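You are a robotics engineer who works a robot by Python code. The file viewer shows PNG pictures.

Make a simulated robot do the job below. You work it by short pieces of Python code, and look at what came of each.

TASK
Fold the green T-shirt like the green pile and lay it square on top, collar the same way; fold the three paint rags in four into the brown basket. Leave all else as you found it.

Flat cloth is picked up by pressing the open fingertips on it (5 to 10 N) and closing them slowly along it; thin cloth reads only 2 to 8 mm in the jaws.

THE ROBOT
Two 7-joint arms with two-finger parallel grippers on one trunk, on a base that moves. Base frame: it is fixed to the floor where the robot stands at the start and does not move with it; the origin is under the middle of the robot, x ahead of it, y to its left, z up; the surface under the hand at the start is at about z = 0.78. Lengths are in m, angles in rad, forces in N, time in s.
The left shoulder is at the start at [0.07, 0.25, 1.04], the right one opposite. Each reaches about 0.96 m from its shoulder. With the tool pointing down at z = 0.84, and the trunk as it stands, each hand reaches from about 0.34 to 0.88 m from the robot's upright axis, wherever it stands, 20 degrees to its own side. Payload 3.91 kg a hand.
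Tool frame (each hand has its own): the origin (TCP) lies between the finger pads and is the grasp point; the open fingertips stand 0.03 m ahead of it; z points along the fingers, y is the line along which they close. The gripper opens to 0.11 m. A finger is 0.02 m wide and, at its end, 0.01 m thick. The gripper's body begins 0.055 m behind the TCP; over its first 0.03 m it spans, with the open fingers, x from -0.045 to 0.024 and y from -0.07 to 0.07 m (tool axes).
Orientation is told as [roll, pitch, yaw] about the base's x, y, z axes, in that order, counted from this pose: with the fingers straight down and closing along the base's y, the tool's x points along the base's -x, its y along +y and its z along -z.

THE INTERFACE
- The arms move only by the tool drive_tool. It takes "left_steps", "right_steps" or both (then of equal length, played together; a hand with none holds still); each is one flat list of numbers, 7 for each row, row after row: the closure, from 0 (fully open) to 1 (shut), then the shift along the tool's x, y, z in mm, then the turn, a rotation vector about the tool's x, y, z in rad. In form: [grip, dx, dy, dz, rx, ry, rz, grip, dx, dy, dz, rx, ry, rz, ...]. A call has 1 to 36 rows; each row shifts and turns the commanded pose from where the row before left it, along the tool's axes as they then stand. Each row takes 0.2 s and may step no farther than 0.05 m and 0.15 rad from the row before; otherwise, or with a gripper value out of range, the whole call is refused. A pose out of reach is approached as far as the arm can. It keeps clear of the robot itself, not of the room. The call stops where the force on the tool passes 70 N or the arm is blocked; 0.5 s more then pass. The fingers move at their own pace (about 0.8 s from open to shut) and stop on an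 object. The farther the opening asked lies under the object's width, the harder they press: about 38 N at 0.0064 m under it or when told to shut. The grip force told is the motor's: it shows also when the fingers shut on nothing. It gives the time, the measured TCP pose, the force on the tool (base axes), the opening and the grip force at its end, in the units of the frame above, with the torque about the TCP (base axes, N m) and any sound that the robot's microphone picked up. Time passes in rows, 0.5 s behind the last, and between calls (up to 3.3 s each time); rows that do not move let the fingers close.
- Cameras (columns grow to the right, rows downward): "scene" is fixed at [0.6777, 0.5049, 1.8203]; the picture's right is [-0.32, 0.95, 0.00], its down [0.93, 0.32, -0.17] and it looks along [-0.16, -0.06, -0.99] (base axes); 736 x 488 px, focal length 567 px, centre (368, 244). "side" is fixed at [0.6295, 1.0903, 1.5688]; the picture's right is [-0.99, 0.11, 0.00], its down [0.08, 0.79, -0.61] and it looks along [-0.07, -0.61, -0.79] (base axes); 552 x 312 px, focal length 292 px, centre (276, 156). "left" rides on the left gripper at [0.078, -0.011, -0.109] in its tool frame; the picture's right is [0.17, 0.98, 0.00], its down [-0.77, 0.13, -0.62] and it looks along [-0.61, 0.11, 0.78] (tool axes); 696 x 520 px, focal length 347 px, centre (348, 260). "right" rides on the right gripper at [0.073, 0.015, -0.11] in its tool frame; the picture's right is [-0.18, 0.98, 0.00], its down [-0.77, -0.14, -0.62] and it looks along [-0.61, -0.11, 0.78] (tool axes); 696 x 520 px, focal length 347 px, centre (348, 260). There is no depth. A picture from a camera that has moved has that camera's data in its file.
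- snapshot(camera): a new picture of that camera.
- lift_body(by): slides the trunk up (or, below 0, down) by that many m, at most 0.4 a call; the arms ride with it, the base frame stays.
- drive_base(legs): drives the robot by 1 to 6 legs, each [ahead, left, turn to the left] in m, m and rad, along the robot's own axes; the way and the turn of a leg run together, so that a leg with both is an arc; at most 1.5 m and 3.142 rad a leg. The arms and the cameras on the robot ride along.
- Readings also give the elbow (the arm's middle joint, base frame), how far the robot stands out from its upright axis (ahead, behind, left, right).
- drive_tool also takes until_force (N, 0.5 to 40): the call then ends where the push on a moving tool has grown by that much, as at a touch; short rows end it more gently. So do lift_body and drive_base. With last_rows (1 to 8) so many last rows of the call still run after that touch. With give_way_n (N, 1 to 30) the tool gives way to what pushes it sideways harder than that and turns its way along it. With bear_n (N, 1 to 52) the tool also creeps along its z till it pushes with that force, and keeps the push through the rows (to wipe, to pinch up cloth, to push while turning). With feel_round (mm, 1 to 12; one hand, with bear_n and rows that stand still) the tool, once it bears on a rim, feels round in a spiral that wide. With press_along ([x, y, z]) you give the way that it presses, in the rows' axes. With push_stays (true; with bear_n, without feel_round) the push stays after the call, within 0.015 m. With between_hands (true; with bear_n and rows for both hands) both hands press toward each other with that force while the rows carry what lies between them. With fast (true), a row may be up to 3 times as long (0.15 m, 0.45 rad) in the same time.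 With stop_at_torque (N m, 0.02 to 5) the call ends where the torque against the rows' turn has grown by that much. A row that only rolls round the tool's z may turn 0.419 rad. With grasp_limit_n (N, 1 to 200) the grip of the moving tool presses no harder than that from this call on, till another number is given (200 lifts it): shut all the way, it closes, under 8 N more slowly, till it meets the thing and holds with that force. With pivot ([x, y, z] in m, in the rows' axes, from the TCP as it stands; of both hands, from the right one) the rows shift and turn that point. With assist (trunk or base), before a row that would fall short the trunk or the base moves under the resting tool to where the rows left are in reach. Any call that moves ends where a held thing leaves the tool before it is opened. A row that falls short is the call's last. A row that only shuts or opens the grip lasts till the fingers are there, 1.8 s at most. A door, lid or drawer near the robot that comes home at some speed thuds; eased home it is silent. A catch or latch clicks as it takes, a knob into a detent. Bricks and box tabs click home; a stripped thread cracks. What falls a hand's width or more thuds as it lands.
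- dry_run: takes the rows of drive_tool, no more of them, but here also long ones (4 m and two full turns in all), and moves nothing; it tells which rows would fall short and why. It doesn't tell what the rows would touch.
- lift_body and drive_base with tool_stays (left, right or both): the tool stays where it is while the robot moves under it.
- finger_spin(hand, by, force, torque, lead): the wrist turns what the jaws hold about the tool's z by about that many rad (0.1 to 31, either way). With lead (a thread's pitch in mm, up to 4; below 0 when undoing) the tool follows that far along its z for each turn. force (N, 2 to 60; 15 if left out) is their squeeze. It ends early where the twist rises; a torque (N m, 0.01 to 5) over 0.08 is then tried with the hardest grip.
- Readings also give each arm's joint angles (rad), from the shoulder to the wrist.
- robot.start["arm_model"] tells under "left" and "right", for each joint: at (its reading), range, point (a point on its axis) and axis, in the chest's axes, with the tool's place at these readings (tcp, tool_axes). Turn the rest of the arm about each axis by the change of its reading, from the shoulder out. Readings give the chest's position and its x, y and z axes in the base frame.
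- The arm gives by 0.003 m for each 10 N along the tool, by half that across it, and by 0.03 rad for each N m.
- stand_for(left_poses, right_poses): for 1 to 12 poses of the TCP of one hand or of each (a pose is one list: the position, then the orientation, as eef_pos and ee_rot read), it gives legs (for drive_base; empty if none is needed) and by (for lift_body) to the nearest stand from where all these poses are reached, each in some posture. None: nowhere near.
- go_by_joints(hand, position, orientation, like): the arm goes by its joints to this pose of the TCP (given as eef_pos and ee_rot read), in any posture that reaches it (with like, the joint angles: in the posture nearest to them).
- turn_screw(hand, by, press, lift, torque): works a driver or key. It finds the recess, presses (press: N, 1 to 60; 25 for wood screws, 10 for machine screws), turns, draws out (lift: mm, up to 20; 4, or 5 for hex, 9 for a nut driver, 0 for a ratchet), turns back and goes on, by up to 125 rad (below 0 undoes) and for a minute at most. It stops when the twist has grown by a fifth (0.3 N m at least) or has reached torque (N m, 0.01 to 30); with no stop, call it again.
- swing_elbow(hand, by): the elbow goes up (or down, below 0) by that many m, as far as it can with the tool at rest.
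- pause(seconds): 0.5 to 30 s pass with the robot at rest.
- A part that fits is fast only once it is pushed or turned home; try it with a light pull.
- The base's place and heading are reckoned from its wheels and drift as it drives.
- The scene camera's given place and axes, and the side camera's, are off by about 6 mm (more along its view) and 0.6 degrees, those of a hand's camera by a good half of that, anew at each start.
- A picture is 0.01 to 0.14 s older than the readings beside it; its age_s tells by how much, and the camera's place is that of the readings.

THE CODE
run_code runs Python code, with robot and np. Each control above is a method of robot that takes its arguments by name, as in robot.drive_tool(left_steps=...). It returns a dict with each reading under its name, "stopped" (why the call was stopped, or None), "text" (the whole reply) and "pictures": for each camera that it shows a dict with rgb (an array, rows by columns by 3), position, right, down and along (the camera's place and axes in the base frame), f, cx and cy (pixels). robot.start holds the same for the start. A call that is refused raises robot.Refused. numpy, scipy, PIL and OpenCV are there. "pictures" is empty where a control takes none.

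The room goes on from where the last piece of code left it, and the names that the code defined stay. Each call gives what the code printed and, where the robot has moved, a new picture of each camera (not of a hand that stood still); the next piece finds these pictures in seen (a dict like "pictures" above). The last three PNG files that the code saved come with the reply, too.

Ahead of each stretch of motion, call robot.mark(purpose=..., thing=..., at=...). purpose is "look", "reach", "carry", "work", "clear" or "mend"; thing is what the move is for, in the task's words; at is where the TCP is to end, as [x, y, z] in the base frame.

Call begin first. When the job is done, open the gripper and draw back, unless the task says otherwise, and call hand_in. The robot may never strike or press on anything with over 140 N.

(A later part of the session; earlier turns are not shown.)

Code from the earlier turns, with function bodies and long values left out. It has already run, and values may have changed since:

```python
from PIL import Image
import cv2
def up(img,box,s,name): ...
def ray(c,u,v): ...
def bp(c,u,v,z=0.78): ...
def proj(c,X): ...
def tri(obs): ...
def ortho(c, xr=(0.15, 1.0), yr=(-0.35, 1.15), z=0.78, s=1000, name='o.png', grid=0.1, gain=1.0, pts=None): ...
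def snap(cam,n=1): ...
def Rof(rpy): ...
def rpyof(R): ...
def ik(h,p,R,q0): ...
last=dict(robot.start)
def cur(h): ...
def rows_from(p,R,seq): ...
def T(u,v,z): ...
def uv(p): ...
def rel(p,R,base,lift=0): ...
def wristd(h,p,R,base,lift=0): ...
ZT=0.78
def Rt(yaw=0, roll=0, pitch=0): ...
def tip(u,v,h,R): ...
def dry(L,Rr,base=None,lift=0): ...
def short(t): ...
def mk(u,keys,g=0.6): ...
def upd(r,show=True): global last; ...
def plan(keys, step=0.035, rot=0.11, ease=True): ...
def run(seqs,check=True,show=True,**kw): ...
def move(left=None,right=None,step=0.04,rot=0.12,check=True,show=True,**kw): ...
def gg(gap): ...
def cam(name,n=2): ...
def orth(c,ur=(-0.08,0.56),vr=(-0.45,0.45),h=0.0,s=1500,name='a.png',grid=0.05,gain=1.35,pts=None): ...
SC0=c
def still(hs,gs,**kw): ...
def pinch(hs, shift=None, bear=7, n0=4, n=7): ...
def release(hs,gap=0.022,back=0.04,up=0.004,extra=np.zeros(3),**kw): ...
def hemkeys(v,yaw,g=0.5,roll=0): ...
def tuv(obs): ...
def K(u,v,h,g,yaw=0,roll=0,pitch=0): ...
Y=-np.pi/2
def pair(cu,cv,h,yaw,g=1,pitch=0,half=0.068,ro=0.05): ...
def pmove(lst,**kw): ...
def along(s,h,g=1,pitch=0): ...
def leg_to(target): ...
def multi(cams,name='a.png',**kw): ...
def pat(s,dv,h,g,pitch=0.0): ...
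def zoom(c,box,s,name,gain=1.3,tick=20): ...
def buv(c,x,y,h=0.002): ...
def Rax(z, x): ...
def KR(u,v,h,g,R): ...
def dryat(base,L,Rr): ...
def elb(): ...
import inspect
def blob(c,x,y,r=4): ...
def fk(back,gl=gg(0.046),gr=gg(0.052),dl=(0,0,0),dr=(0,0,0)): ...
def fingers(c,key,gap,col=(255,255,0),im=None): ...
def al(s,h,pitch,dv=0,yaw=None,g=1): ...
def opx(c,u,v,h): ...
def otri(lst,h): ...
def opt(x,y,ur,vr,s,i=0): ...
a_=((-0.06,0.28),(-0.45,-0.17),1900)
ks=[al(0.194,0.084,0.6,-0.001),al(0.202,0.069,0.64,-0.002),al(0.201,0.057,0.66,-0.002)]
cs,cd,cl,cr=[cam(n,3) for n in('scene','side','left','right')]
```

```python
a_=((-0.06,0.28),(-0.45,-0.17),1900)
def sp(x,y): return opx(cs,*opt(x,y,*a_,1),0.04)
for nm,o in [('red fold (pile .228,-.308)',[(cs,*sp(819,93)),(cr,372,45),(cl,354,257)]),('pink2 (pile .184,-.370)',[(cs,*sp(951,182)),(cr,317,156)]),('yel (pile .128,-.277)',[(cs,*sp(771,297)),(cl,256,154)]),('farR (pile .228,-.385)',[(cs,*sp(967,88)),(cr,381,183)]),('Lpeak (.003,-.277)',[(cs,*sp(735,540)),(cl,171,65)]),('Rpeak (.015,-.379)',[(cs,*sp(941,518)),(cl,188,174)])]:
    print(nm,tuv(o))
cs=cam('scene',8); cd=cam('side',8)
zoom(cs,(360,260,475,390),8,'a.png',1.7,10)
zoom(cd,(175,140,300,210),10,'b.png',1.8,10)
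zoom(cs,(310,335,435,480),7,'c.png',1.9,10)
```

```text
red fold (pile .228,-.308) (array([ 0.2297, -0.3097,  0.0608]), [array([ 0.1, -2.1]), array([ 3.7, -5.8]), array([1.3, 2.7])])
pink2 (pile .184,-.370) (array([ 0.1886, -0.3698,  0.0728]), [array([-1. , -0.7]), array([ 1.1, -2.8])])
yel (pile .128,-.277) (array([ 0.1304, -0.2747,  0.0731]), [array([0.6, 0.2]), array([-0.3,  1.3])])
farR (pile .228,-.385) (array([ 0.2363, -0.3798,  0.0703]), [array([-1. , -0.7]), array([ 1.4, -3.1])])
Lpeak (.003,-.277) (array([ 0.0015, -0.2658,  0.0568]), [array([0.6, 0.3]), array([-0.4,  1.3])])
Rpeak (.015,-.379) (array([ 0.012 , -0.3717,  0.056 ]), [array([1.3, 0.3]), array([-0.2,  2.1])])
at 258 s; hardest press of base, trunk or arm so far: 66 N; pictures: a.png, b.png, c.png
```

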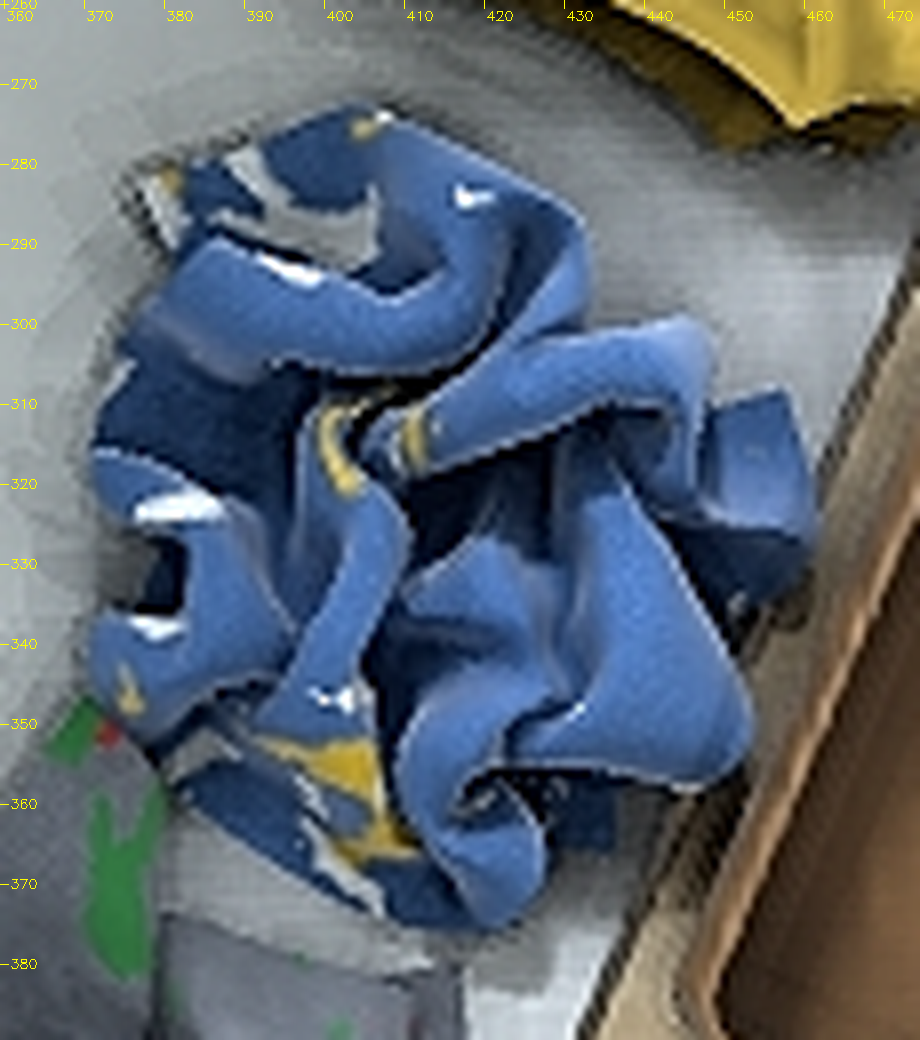

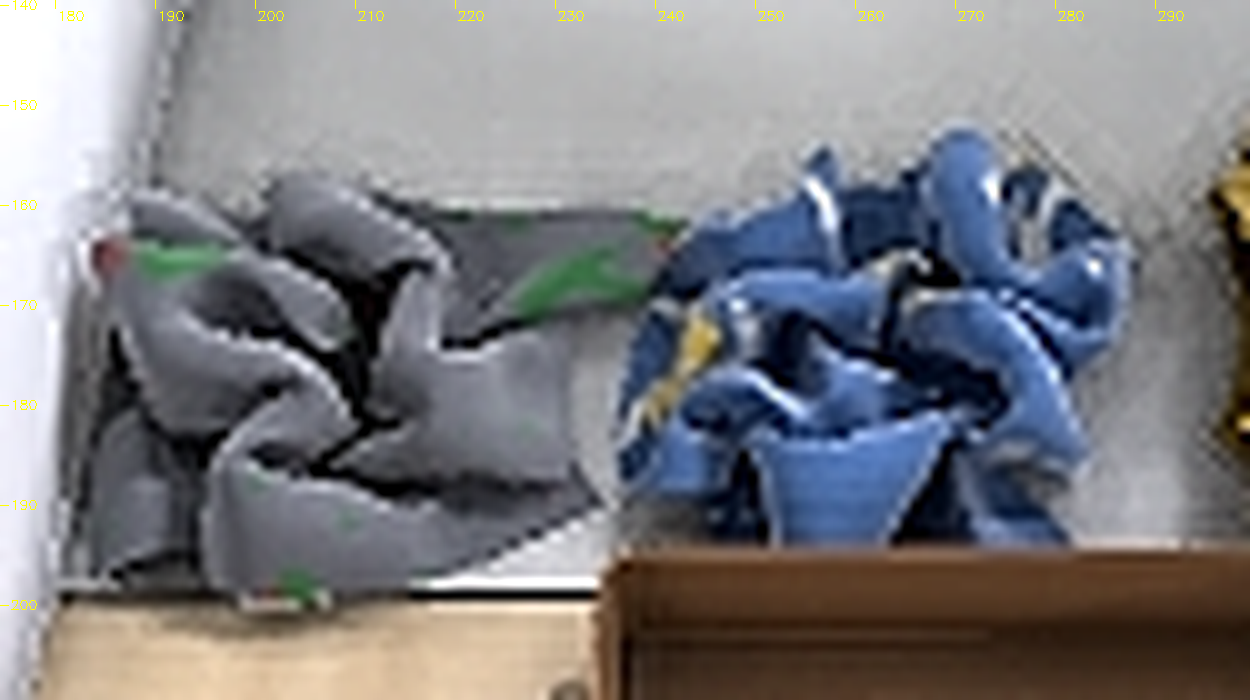

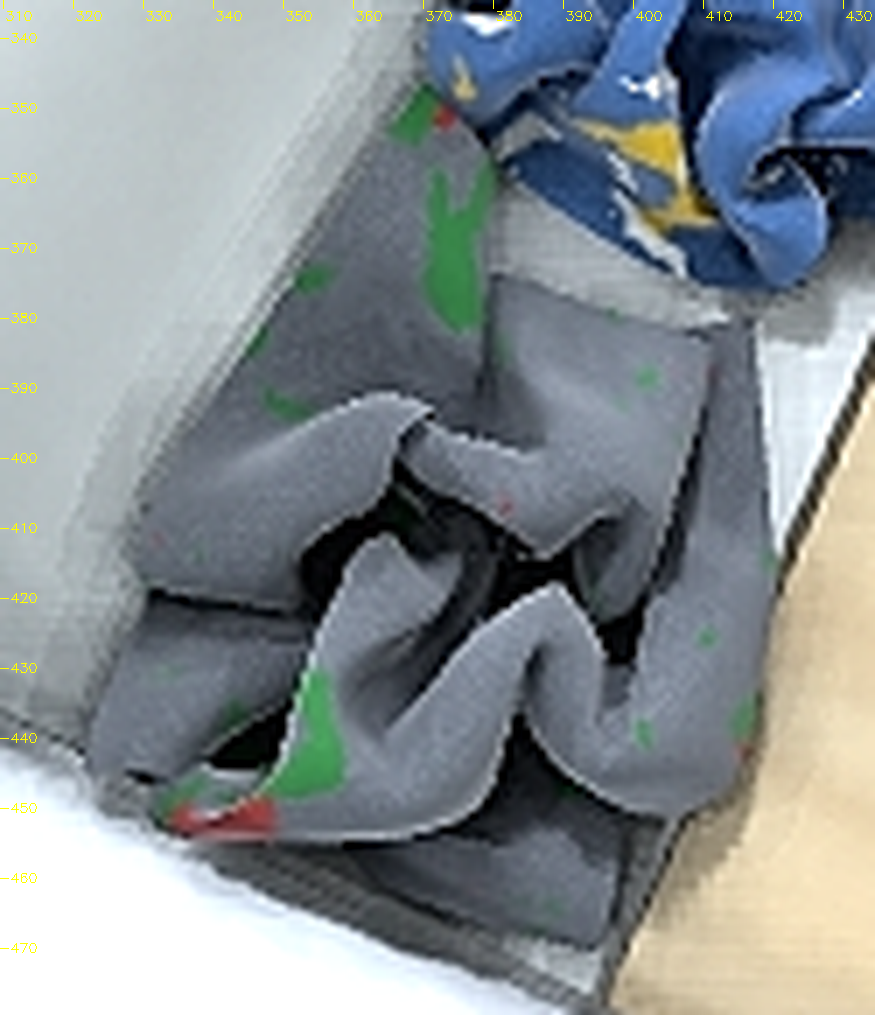

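```python
orth(cs,ur=(0.13,0.54),vr=(0.22,0.5),h=0.003,s=2600,name='a.png',gain=1.7)
for nm,p in dict(A=(377,282),A1=(405,273),A2=(382,290),B=(457.5,308),B1=(448,309),B2=(461,325),C=(436,366),E=(371,347),F=(416,380),G=(395,470),H=(321,443)).items(): print(nm,buv(cs,*p,0.003))
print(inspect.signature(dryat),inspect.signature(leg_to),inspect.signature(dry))
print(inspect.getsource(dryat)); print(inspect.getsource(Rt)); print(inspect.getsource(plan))
```

```text
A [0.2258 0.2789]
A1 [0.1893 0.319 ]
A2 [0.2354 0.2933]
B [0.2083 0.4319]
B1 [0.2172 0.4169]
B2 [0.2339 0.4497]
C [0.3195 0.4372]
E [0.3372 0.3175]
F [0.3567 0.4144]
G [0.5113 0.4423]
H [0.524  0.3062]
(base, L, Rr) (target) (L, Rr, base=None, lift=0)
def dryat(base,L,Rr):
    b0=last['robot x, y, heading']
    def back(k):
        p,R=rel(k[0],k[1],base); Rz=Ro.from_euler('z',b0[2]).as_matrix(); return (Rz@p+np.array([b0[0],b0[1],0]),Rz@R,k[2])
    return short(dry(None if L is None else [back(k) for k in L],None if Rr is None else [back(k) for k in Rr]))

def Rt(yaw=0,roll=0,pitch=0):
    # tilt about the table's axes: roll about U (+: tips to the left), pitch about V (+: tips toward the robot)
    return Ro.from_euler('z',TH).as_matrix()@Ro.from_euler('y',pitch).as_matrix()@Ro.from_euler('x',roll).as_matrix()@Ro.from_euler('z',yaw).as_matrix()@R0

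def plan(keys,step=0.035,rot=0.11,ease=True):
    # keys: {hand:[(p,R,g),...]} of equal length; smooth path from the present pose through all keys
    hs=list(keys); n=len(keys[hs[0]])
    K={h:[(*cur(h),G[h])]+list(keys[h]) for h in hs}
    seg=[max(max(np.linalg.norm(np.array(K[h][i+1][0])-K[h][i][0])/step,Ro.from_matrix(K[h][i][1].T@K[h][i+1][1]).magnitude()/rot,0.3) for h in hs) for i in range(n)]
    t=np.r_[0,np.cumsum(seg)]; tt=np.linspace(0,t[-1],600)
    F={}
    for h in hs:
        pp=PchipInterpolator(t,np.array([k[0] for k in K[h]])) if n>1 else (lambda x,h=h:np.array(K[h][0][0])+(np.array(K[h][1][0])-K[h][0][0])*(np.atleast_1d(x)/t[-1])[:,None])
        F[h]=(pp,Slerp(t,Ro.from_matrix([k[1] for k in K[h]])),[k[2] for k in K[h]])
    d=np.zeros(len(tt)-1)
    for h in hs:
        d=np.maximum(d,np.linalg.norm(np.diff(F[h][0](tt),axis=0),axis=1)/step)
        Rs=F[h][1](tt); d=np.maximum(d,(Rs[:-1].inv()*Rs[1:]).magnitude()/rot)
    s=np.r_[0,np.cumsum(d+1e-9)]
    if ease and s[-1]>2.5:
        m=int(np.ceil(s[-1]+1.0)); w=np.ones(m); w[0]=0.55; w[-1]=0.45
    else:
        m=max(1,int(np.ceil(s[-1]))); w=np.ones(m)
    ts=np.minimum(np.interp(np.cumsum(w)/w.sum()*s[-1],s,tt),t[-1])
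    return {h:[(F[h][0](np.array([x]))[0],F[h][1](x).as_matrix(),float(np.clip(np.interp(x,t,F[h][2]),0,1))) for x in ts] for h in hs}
at 258 s; hardest press of base, trunk or arm so far: 66 N; pictures: a.png
```

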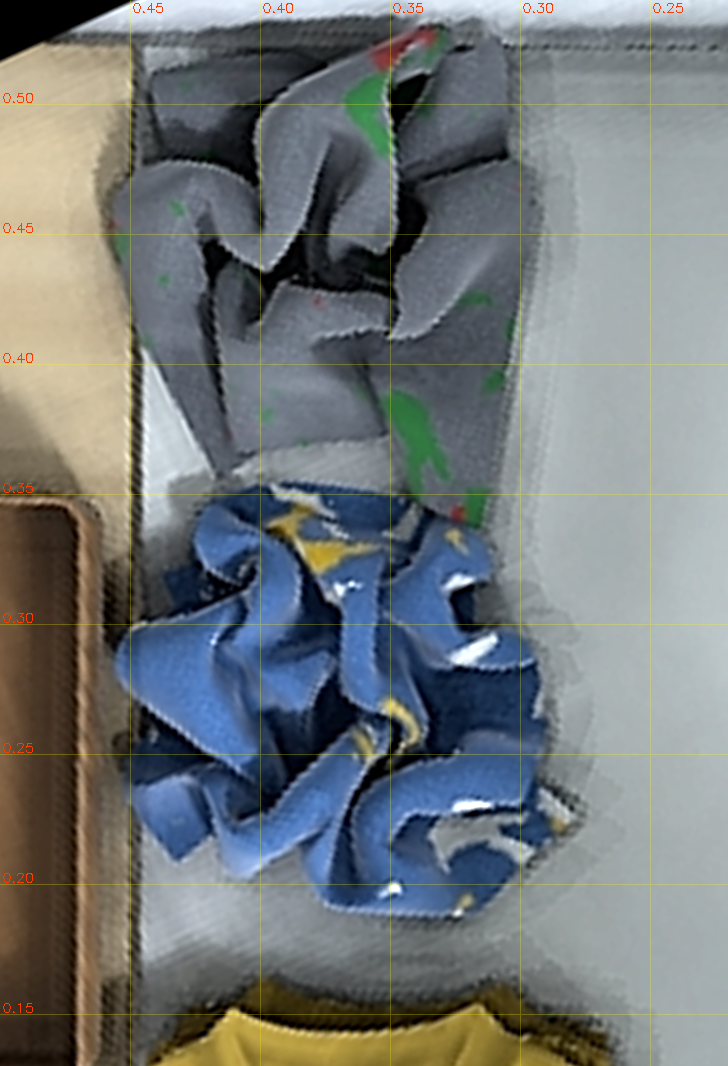

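```python
g5=gg(0.05)
tests={'blue':([K(0.22,0.437,0.11,g5,Y),K(0.22,0.437,0.004,g5,Y),K(0.22,0.42,0.3,g5,Y),K(0.2,0.2,0.3,g5,Y),K(0.38,0.2,0.11,g5,Y),K(0.23,0.2,0.005,g5,Y,0,0.3)],
               [K(0.21,0.30,0.11,g5,Y),K(0.21,0.30,0.004,g5,Y),K(0.21,0.24,0.3,g5,Y),K(0.2,0.0,0.3,g5,Y),K(0.38,0.0,0.11,g5,Y),K(0.23,0.0,0.005,g5,Y,0,0.3)]),
       'grey':([K(0.38,0.43,0.11,g5,Y),K(0.38,0.43,0.004,g5,Y),K(0.36,0.43,0.3,g5,Y)],[K(0.36,0.3,0.11,g5,Y),K(0.36,0.3,0.004,g5,Y),K(0.34,0.24,0.3,g5,Y)]),
       'basket':([K(0.26,0.1,0.1,g5,0),K(0.26,0.1,0.004,g5,0),K(0.2375,0.5,0.15,g5,0,-0.2),K(0.2375,0.628,0.03,g5,0,-0.35)],None)}
for b in[(-0.02,0.33,-0.099),(-0.013,0.40,-0.099),(0.02,0.40,-0.099),(0.0,0.46,-0.099)]:
    print(b,leg_to(b))
    for k,(L,R) in tests.items():
        try: print('   ',k,dryat(b,L,R))
        except Exception as e: print('   ',k,'ERR',str(e)[:150])
print(last.get('text','')[-900:])
```

```text
(-0.02, 0.33, -0.099) [-0.0018781353811319166, 0.20750936199079292, 0.018000000000000002]
    blue every row is in reach
    grey right hand would fall short: row 1, 2, 3 (row 1: joint 2 at its end (1 is at the shoulder); short by 0.079 m and 0.122 rad
    basket every row is in reach
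(-0.013, 0.4, -0.099) [-0.002464239556703492, 0.2778569995279561, 0.018000000000000002]
    blue every row is in reach
    grey left hand would fall short: row 2 (row 2: the arm would meet the other arm; short by 0.084 m and 0.0 rad | right hand would fall short: row 2 (row 2: the arm would meet the other arm; short by 0.084 m and 0.0 rad
    basket every row is in reach
(0.02, 0.4, -0.099) [0.030343934346365817, 0.2814141231724611, 0.018000000000000002]
    blue every row is in reach
    grey every row is in reach
    basket every row is in reach
(0.0, 0.46, -0.099) [0.003992695051466306, 0.3389095159389477, 0.018000000000000002]
    blue every row is in reach
    grey every row is in reach
    basket every row is in reach
time_s: 0.0
left_eef_pos: [0.4355, 0.5093, 0.9434]
left_ee_rot: [0.007, 0.0, 0.005]
left_contact_force: [0.0, 0.0, 0.0]
left_torque: [0.0, 0.0, 0.0]
left_finger_gap: 0.11
left_grasp_force: 0.2
left_joint angles: [0.513, 1.419, -0.147, 1.991, 1.59, -1.963, 0.478]
left_elbow: [0.1182, 0.645, 0.994]
right_eef_pos: [0.6753, -0.0043, 0.9334]
right_ee_rot: [0.005, 0.0, 0.002]
right_contact_force: [0.0, 0.0, 0.0]
right_torque: [0.0, 0.0, 0.0]
right_finger_gap: 0.11
right_grasp_force: 0.0
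right_joint angles: [1.604, 0.194, -1.386, 1.222, -1.606, 1.754, -2.117]
right_elbow: [0.466, -0.3081, 1.0571]
trunk travel left (down, up): [-0.475, 0.465]
robot x, y, heading: [-0.0025, -0.0005, 0.002]
stands out: [0.73, 0.29, 0.72, 0.39]
chest position: [0.0038, 0.0019, 1.0397]
chest axes: [[1.0, 0.0, -0.0037], [0.0, 1.0, -0.0018], [0.0037, 0.0018, 1.0]]
at 258 s; hardest press of base, trunk or arm so far: 66 N; pictures: scene, side
```

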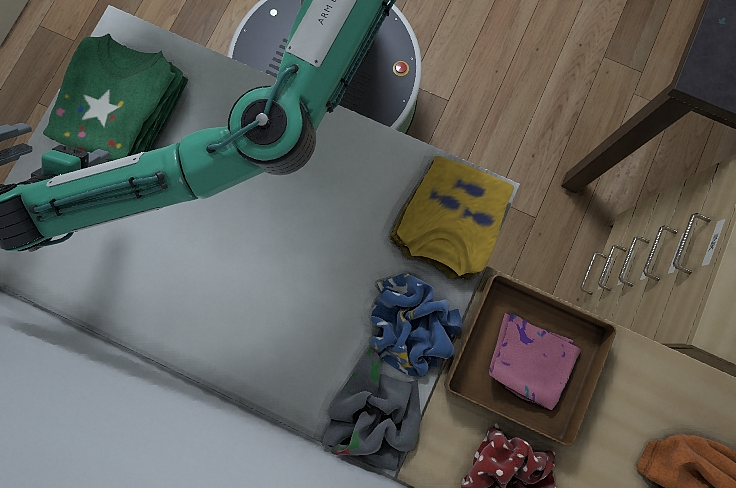

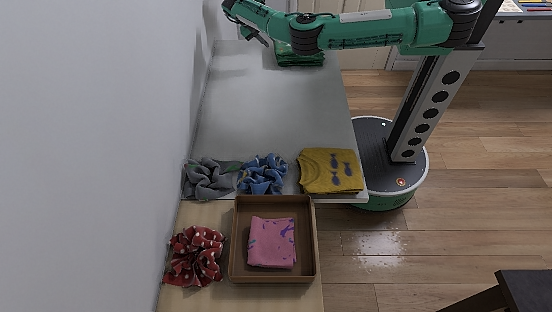

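```python
Lp=K(0.212,0.437,0.105,g5,Y,-0.03); Rp=K(0.205,0.295,0.105,g5,Y,0.06)
robot.mark(purpose='reach',thing='blue paint rag',at=list(map(float,Lp[0])))
r=robot.drive_base(legs=[leg_to((0.0,0.46,-0.099))]); upd(r)
r=move(left=[K(0.225,0.27,0.14,gg(0.04),Y,-0.03,0.3),Lp],right=[K(0.23,0.125,0.14,gg(0.04),Y,0.06,0.3),Rp],step=0.045,rot=0.12)
elb()
cs,cd,cl,cr=[cam(n,4) for n in('scene','side','left','right')]
Image.fromarray(np.clip(cl['rgb']*1.5,0,255).astype(np.uint8)).crop((100,0,600,320)).resize((1400,896),Image.LANCZOS).save('a.png')
Image.fromarray(np.clip(cr['rgb']*1.5,0,255).astype(np.uint8)).crop((100,0,600,320)).resize((1400,896),Image.LANCZOS).save('b.png')
```

```text
t 260.1 stopped None base [0.0008, 0.4589, -0.093]
  left tcp [0.6002 0.3379 0.9165] tip uvh [0.2489 0.1286] 0.1129 rpy [-0.661, -0.052, -1.499] F [0.3, 0.2, 0.2] gap 0.0254 gf 0.0
  right tcp [0.6032 0.1927 0.9174] tip uvh [ 0.2657 -0.0116] 0.1138 rpy [-0.663, 0.054, -1.585] F [-0.3, -0.2, -0.3] gap 0.0264 gf 0.0
  TEXT: ['hardest press of base, trunk or arm so far: 66 N', 'stops so far: 1']
t 263.0 stopped None base [0.0008, 0.4588, -0.093]
  left tcp [0.5762 0.6471 0.9146] tip uvh [0.2123 0.4373] 0.1046 rpy [-0.004, -0.033, -1.672] F [0.0, 0.6, 0.4] gap 0.0505 gf 0.1
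  right tcp [0.554  0.5045 0.9146] tip uvh [0.2043 0.296 ] 0.1047 rpy [-0.004, 0.061, -1.672] F [0.1, -0.2, 0.4] gap 0.0502 gf 0.0
  TEXT: ["left joints allow a turn about the tool's z of: [2.269, -3.491]", "right joints allow a turn about the tool's z of: [3.665, -2.793]", 'hardest press of base, trunk or arm so far: 66 N', 'stops so far: 1']
  elbows [0.389, 0.9709, 1.1539] [0.4281, 0.1879, 1.2799] [ 1.91 -0.01 -2.12  1.54 -1.15  1.   -0.23]
at 263 s; hardest press of base, trunk or arm so far: 66 N; pictures: scene, right, left, side, a.png, b.png
```

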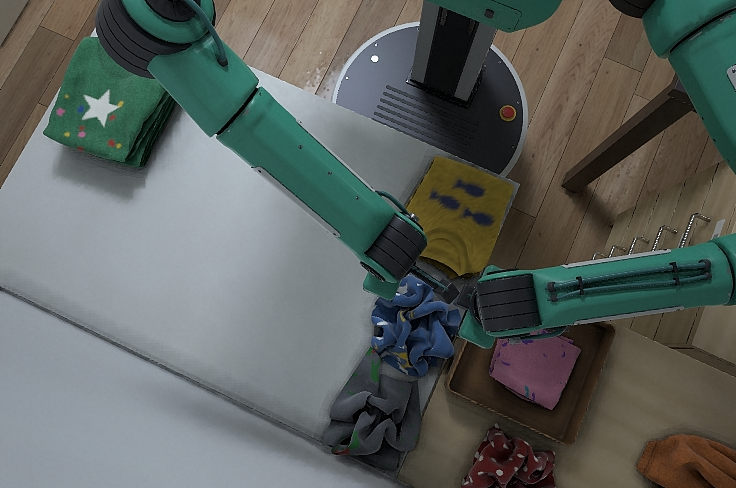

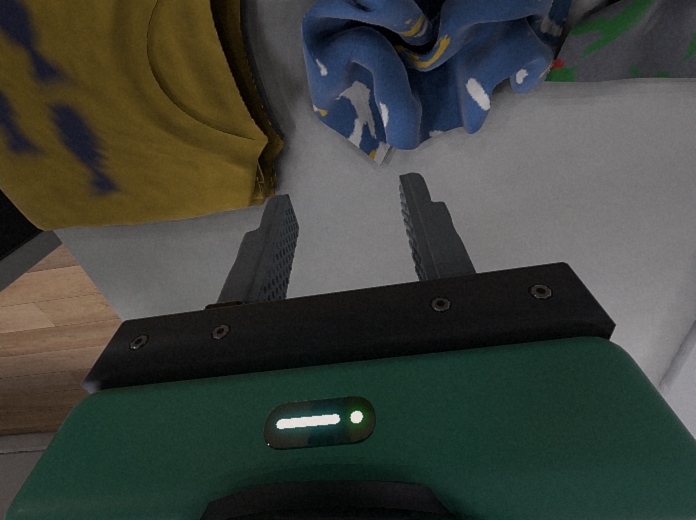

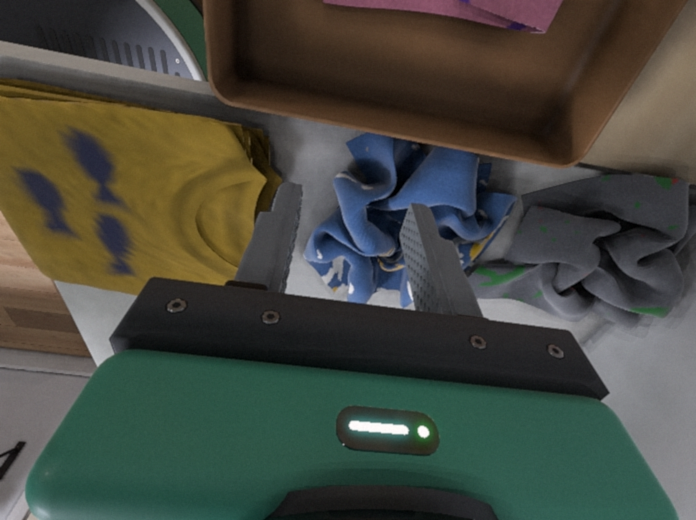

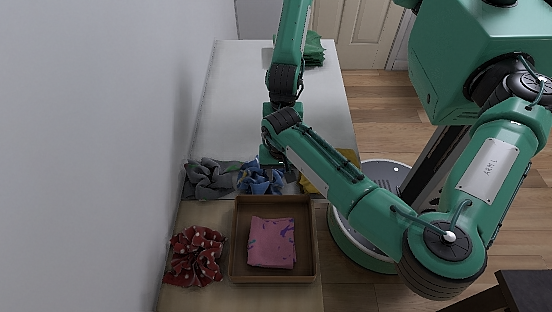

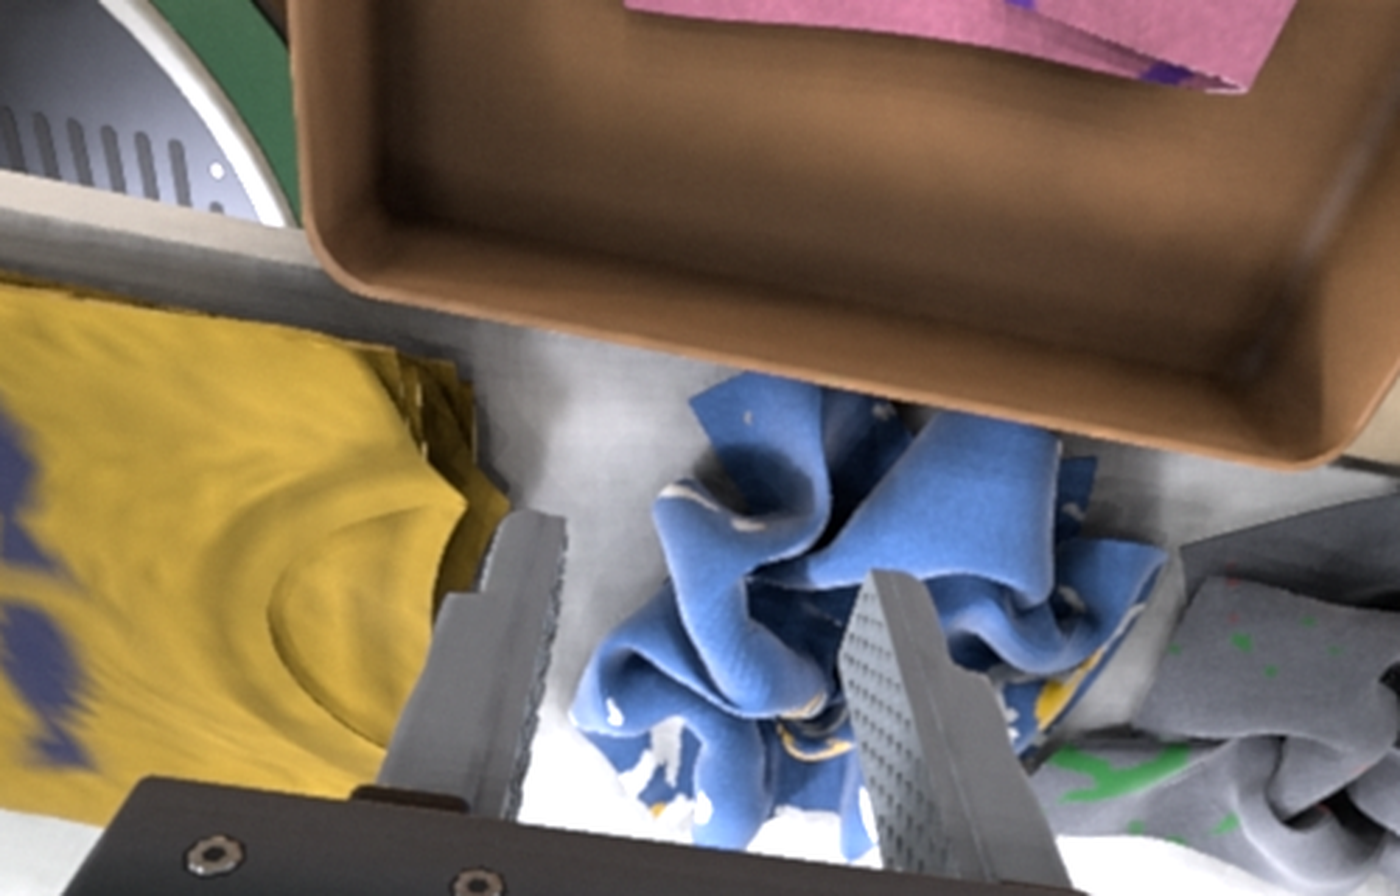

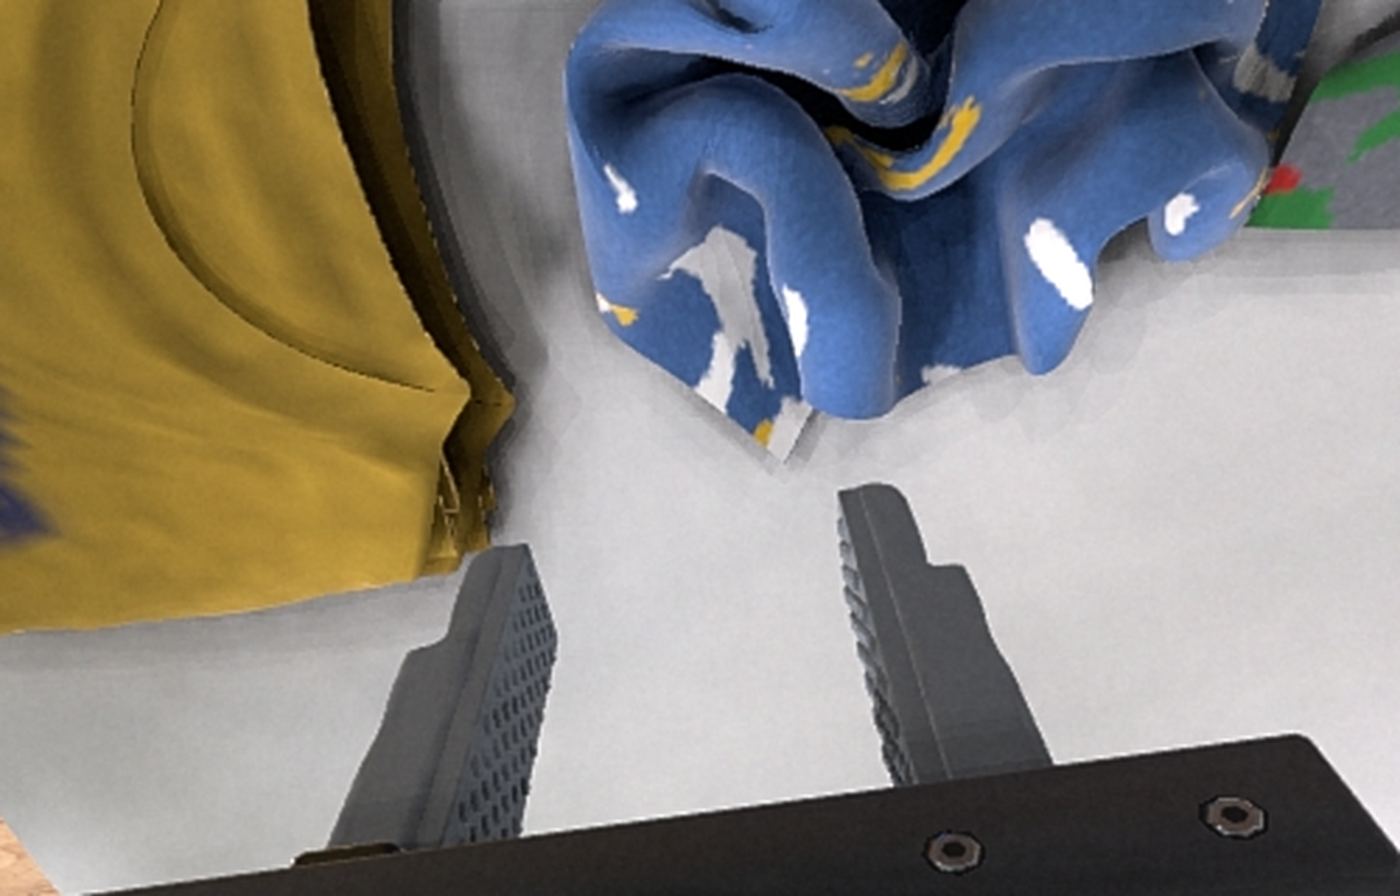

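```python
def zs(X,Y_): return (360+X/8-0.5,260+Y_/8-0.5)
def zh(X,Y_): return (100+X/2.8-0.5,Y_/2.8-0.5)
for nm,s_,h_,c in [('A tip',(135,180),(783,460),cr),('yel near edge',(365,127),(622,313),cr),('white near ridge',(470,197),(620,190),cr),('white big ridge',(295,268),(795,318),cr),('ridge end',(205,240),(808,405),cr),('white ridge2',(178,508),(1060,265),cr),('stain top',(370,240),(720,235),cr),('valley mark',(120,375),(940,373),cr),
                   ('B tip',(782,390),(689,400),cl),('B mark',(757,452),(748,416),cl),('fold nr B',(690,325),(675,488),cl),('ridge',(760,525),(820,410),cl),('valley spot',(738,602),(882,410),cl),('C tip',(612,852),(1097,457),cl),('big fold tip',(610,465),(760,578),cl),('big fold far',(580,712),(1045,602),cl)]:
    print(nm,tuv([(cs,*zs(*s_)),(c,*zh(*h_))]))
multi([cr,cl],name='a.png',ur=(0.15,0.36),vr=(0.25,0.47),h=0.004,s=3400,grid=0.02,gain=1.6)
```

```text
A tip (array([0.2251, 0.2774, 0.0158]), [array([ 0.1, -1.4]), array([ 3.3, -1.9])])
yel near edge (array([0.195 , 0.3205, 0.0323]), [array([ 0.4, -1. ]), array([ 3.3, -1. ])])
white near ridge (array([0.2035, 0.3464, 0.0654]), [array([ 0.3, -1.4]), array([ 4.9, -2.7])])
white big ridge (array([0.2311, 0.3175, 0.0462]), [array([-0.2, -1.7]), array([ 4.3, -4.1])])
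ridge end (array([0.2324, 0.2971, 0.0375]), [array([-0. , -1.9]), array([ 4.6, -3.4])])
white ridge2 (array([0.2889, 0.3142, 0.0235]), [array([-1.1, -1.8]), array([ 3.8, -6.3])])
stain top (array([0.2174, 0.3312, 0.0248]), [array([-0.1, -0.9]), array([ 2.3, -2.2])])
valley mark (array([0.2659, 0.2909, 0.0088]), [array([-0.5, -1.9]), array([ 3.9, -4.3])])
B tip (array([0.2083, 0.4312, 0.0047]), [array([ 0. , -0.5]), array([ 1.3, -0.2])])
B mark (array([0.2237, 0.431 , 0.0076]), [array([ 0. , -0.6]), array([ 1.5, -0.4])])
fold nr B (array([0.2061, 0.407 , 0.0067]), [array([-0.1,  0.9]), array([-2.2,  0.4])])
ridge (array([0.2395, 0.4375, 0.0131]), [array([-0. , -0.2]), array([ 0.7, -0.2])])
valley spot (array([0.2562, 0.4396, 0.0097]), [array([-0.2, -0.8]), array([ 2.1, -0.8])])
C tip (array([0.3179, 0.4355, 0.0031]), [array([-0.5, -1.2]), array([ 3.2, -1.6])])
big fold tip (array([0.2375, 0.3986, 0.0273]), [array([ 0.1, -3.2]), array([ 7.7, -1.5])])
big fold far (array([0.2964, 0.4141, 0.0489]), [array([0.1, 0.4]), array([-1. ,  0.4])])
at 263 s; hardest press of base, trunk or arm so far: 66 N; pictures: a.png
```

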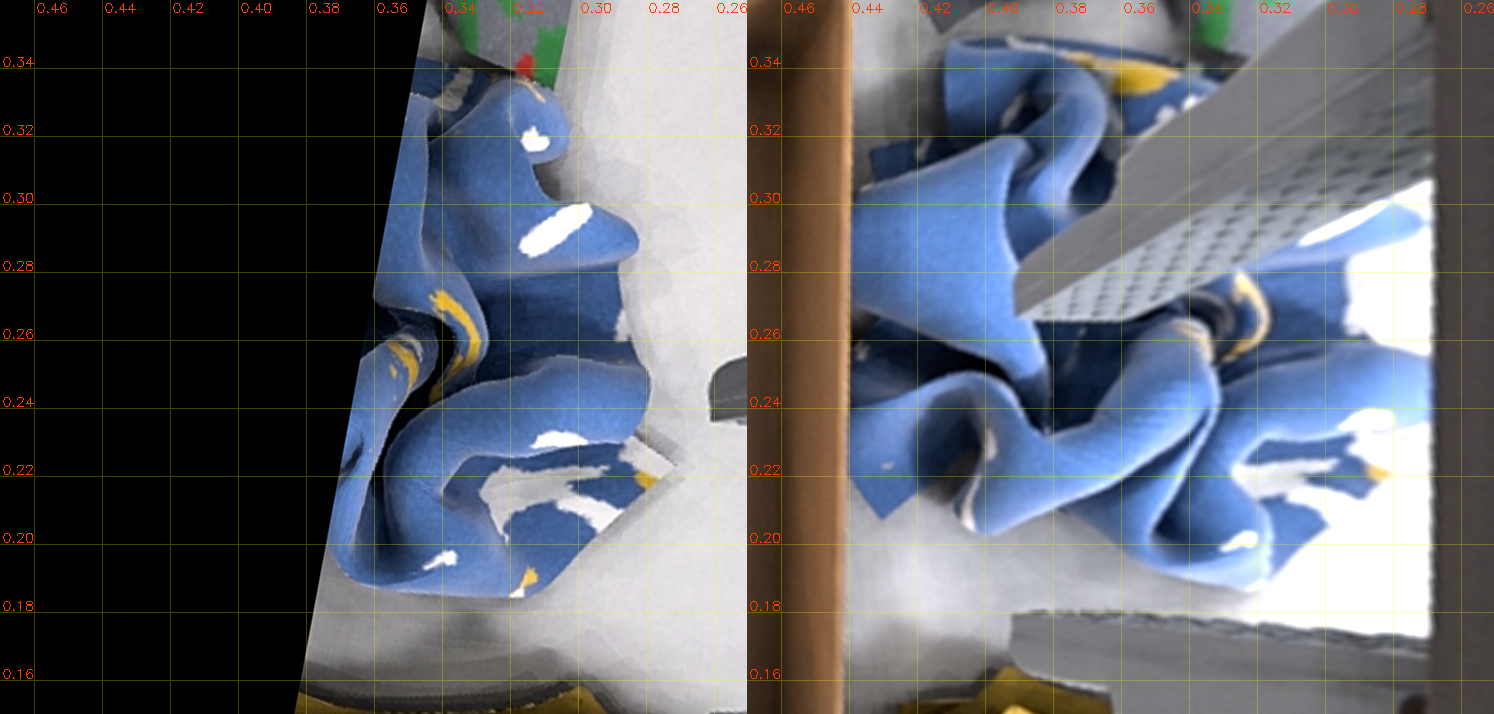

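```python
for nm,l_,r_ in [('white near ridge',(615,712),(620,190)),('white big ridge',(703,808),(795,318)),('yel at A',(660,808),(765,432)),('yel centre',(803,712),(878,78)),('yel arc',(815,750),(915,178)),('white2',(866,815),(1060,265))]:
    print(nm,tuv([(cl,*zh(*l_)),(cr,*zh(*r_))]))
print(buv(cr,*zh(783,460),0.003), buv(cs,*zs(135,180),0.003))
zoom(cl,(310,110,470,240),7,'a.png',1.8,10)
zoom(cr,(290,40,450,180),7,'b.png',2.0,10)
```

```text
white near ridge (array([0.1988, 0.3425, 0.0249]), [array([-2.1,  0.1]), array([ 2.8, -1.2])])
white big ridge (array([0.2307, 0.3122, 0.0289]), [array([-1.7, -0. ]), array([ 2.4, -0.9])])
yel at A (array([ 0.2208,  0.2784, -0.0027]), [array([-1.5,  0.1]), array([ 2. , -0.7])])
yel centre (array([0.2529, 0.3521, 0.0243]), [array([-2.5, -0.2]), array([ 3.7, -1.6])])
yel arc (array([0.261 , 0.333 , 0.0182]), [array([-3.4, -0.3]), array([ 5.1, -2. ])])
white2 (array([0.2873, 0.3104, 0.0204]), [array([0.5, 0.1]), array([-0.7,  0.2])])
[0.2229 0.2718] [0.2262 0.2779]
at 263 s; hardest press of base, trunk or arm so far: 66 N; pictures: a.png, b.png
```

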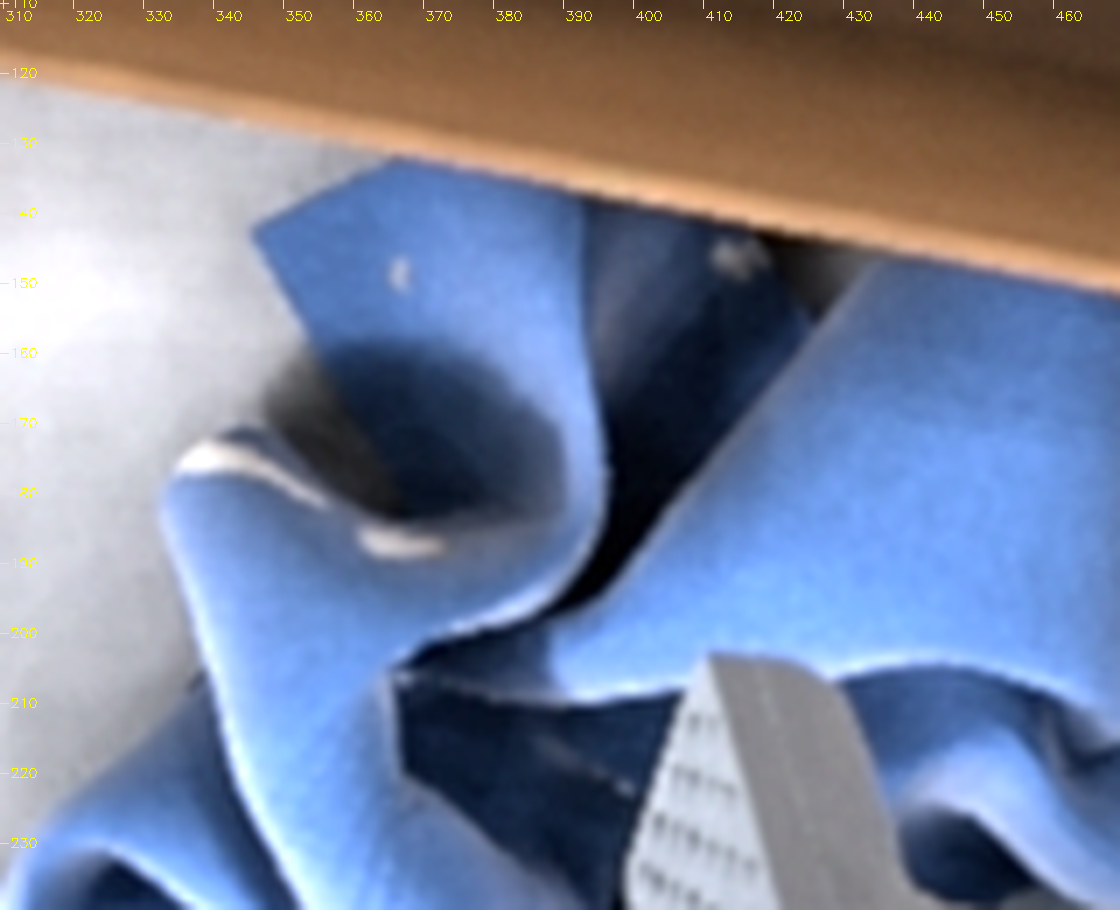

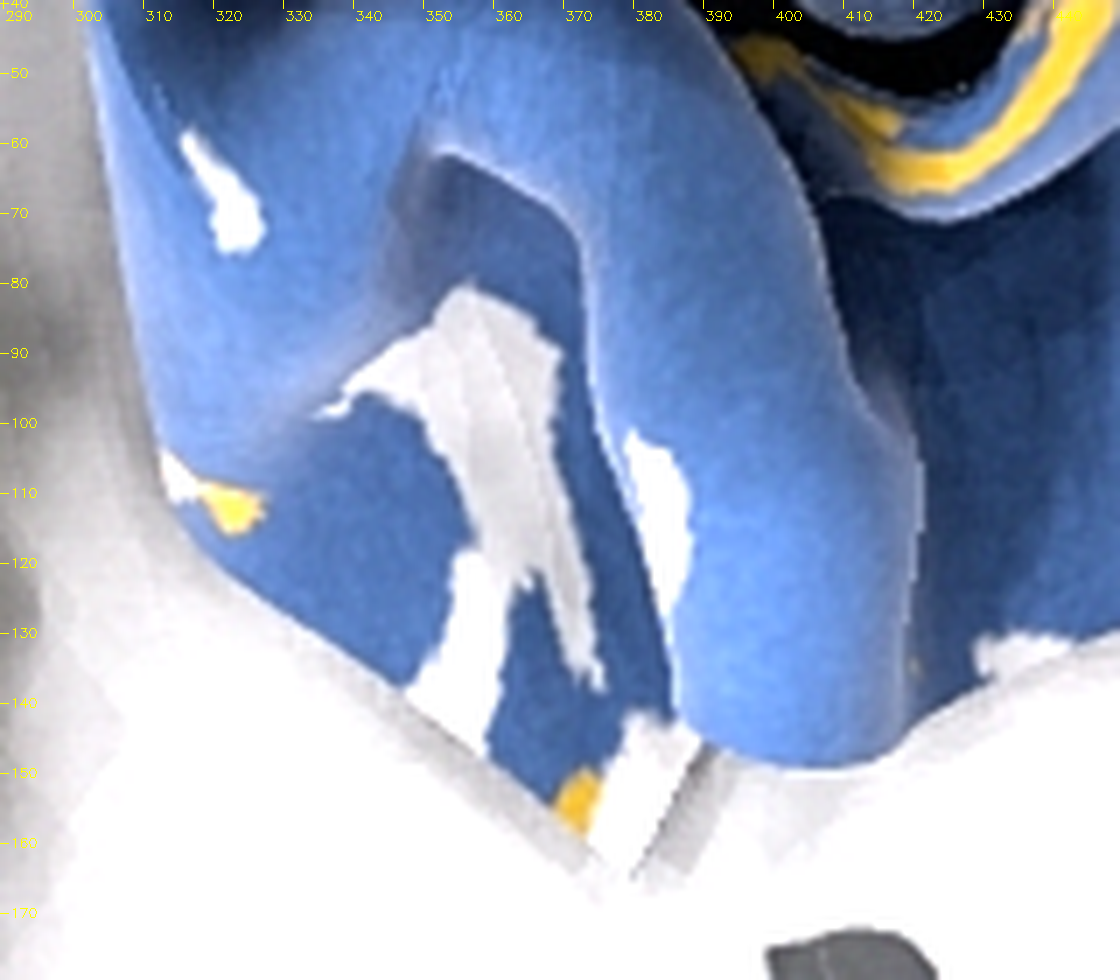

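```python
def tips(c,keys,gaps,box,s,name,gain=1.8):
    im=np.array(Image.fromarray(np.clip(c['rgb']*gain,0,255).astype(np.uint8)).crop(box).resize((int((box[2]-box[0])*s),int((box[3]-box[1])*s)),Image.LANCZOS))
    for (p,R,_),gap in zip(keys,gaps):
        for sg in(1,-1):
            P=np.array([p+R@np.array([x,sg*(gap/2+y),0.03]) for x,y in((0.01,0),(0.01,0.01),(-0.01,0.01),(-0.01,0))])
            q=(proj(c,P)+0.5-np.array(box[:2]))*s; cv2.polylines(im,[np.round(q).astype(np.int32)],True,(255,40,0),2)
    Image.fromarray(im).save(name)
LB=K(0.226,0.432,0.004,gg(0.04),Y-0.15,-0.08); RA=K(0.217,0.3035,0.004,gg(0.046),0.12)
tips(cl,[LB],[0.04],(310,110,470,240),6,'a.png'); tips(cr,[RA],[0.046],(290,40,450,190),6,'b.png')
print(dry([K(0.226,0.434,0.06,gg(0.04),Y-0.15,-0.08),LB],[K(0.217,0.3,0.06,gg(0.046),0.12),RA]))
```

```text
every row is in reach
at 263 s; hardest press of base, trunk or arm so far: 66 N; pictures: scene, side, a.png, b.png
```

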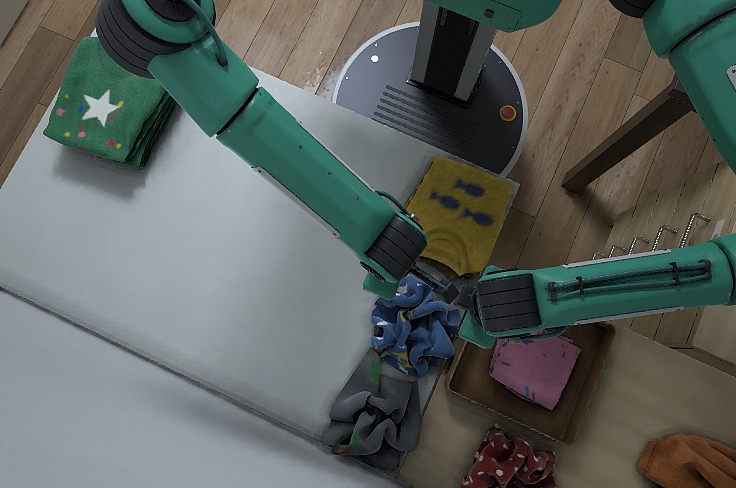

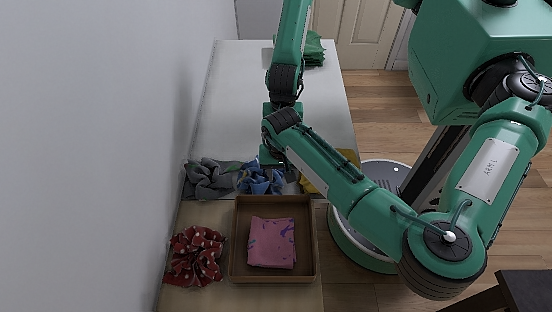

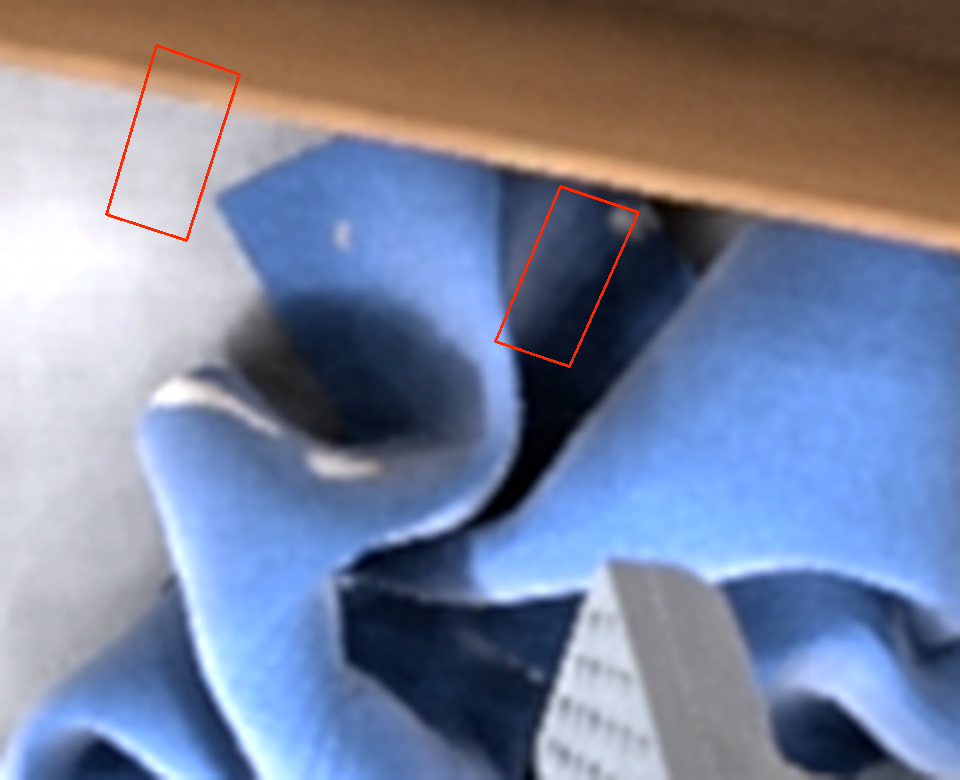

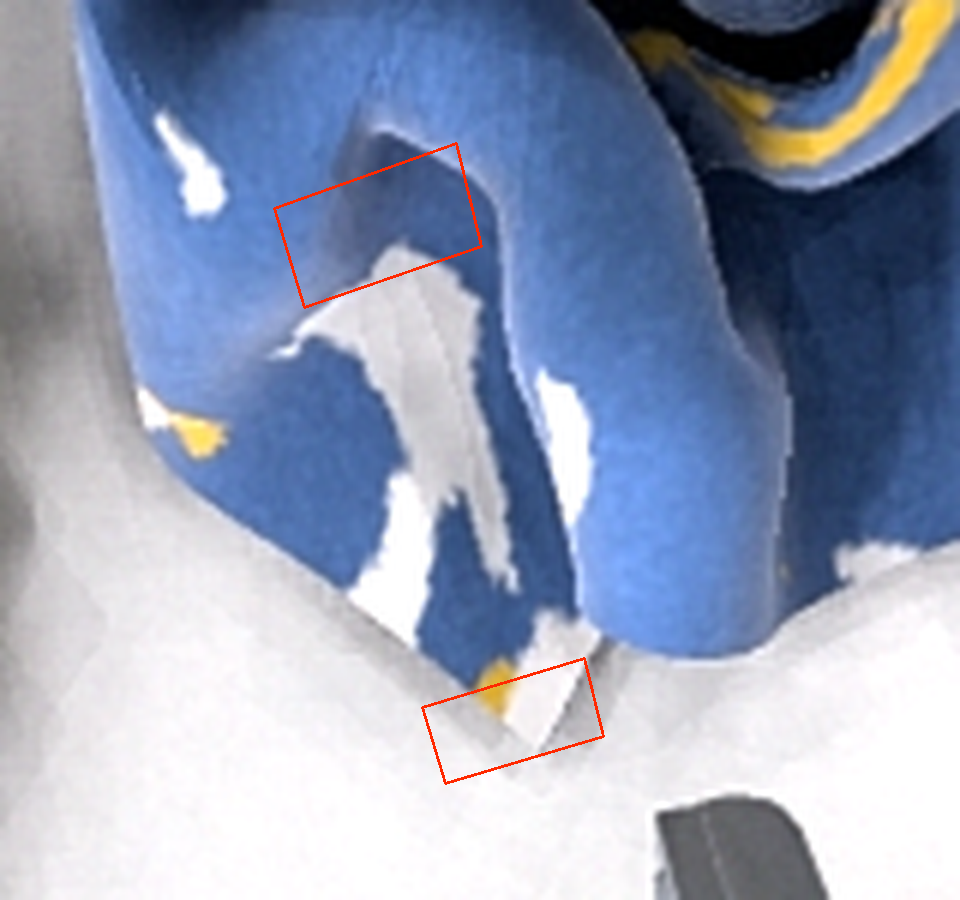

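```python
LB=K(0.2315,0.432,0.008,gg(0.039),Y-0.15,-0.08); RA=K(0.218,0.305,0.008,gg(0.046),0.12)
robot.mark(purpose='reach',thing='blue paint rag',at=list(map(float,LB[0])))
r=move(left=[K(0.231,0.435,0.05,gg(0.039),Y-0.15,-0.08),LB],right=[K(0.217,0.303,0.05,gg(0.046),0.08),RA],step=0.02,rot=0.145)
cl,cr=cam('left'),cam('right')
zoom(cl,(230,90,480,290),4.4,'a.png',1.9)
zoom(cr,(230,90,480,290),4.4,'b.png',1.9)
```

```text
t 267.0 stopped None base [0.0008, 0.4588, -0.093]
  left tcp [0.5949 0.6416 0.8178] tip uvh [0.2316 0.4322] 0.0079 rpy [0.014, -0.078, -1.821] F [-0.1, 0.3, 0.4] gap 0.0387 gf 0.1
  right tcp [0.5694 0.5134 0.8181] tip uvh [0.219  0.3045] 0.0081 rpy [0.0, -0.003, 0.023] F [-0.6, 0.0, 0.4] gap 0.0462 gf 0.0
  TEXT: ["left joints allow a turn about the tool's z of: [2.094, -3.84]", "right joints allow a turn about the tool's z of: [5.061, -1.047]", 'hardest press of base, trunk or arm so far: 66 N', 'stops so far: 1']
at 267 s; hardest press of base, trunk or arm so far: 66 N; pictures: scene, right, left, side, a.png, b.png
```

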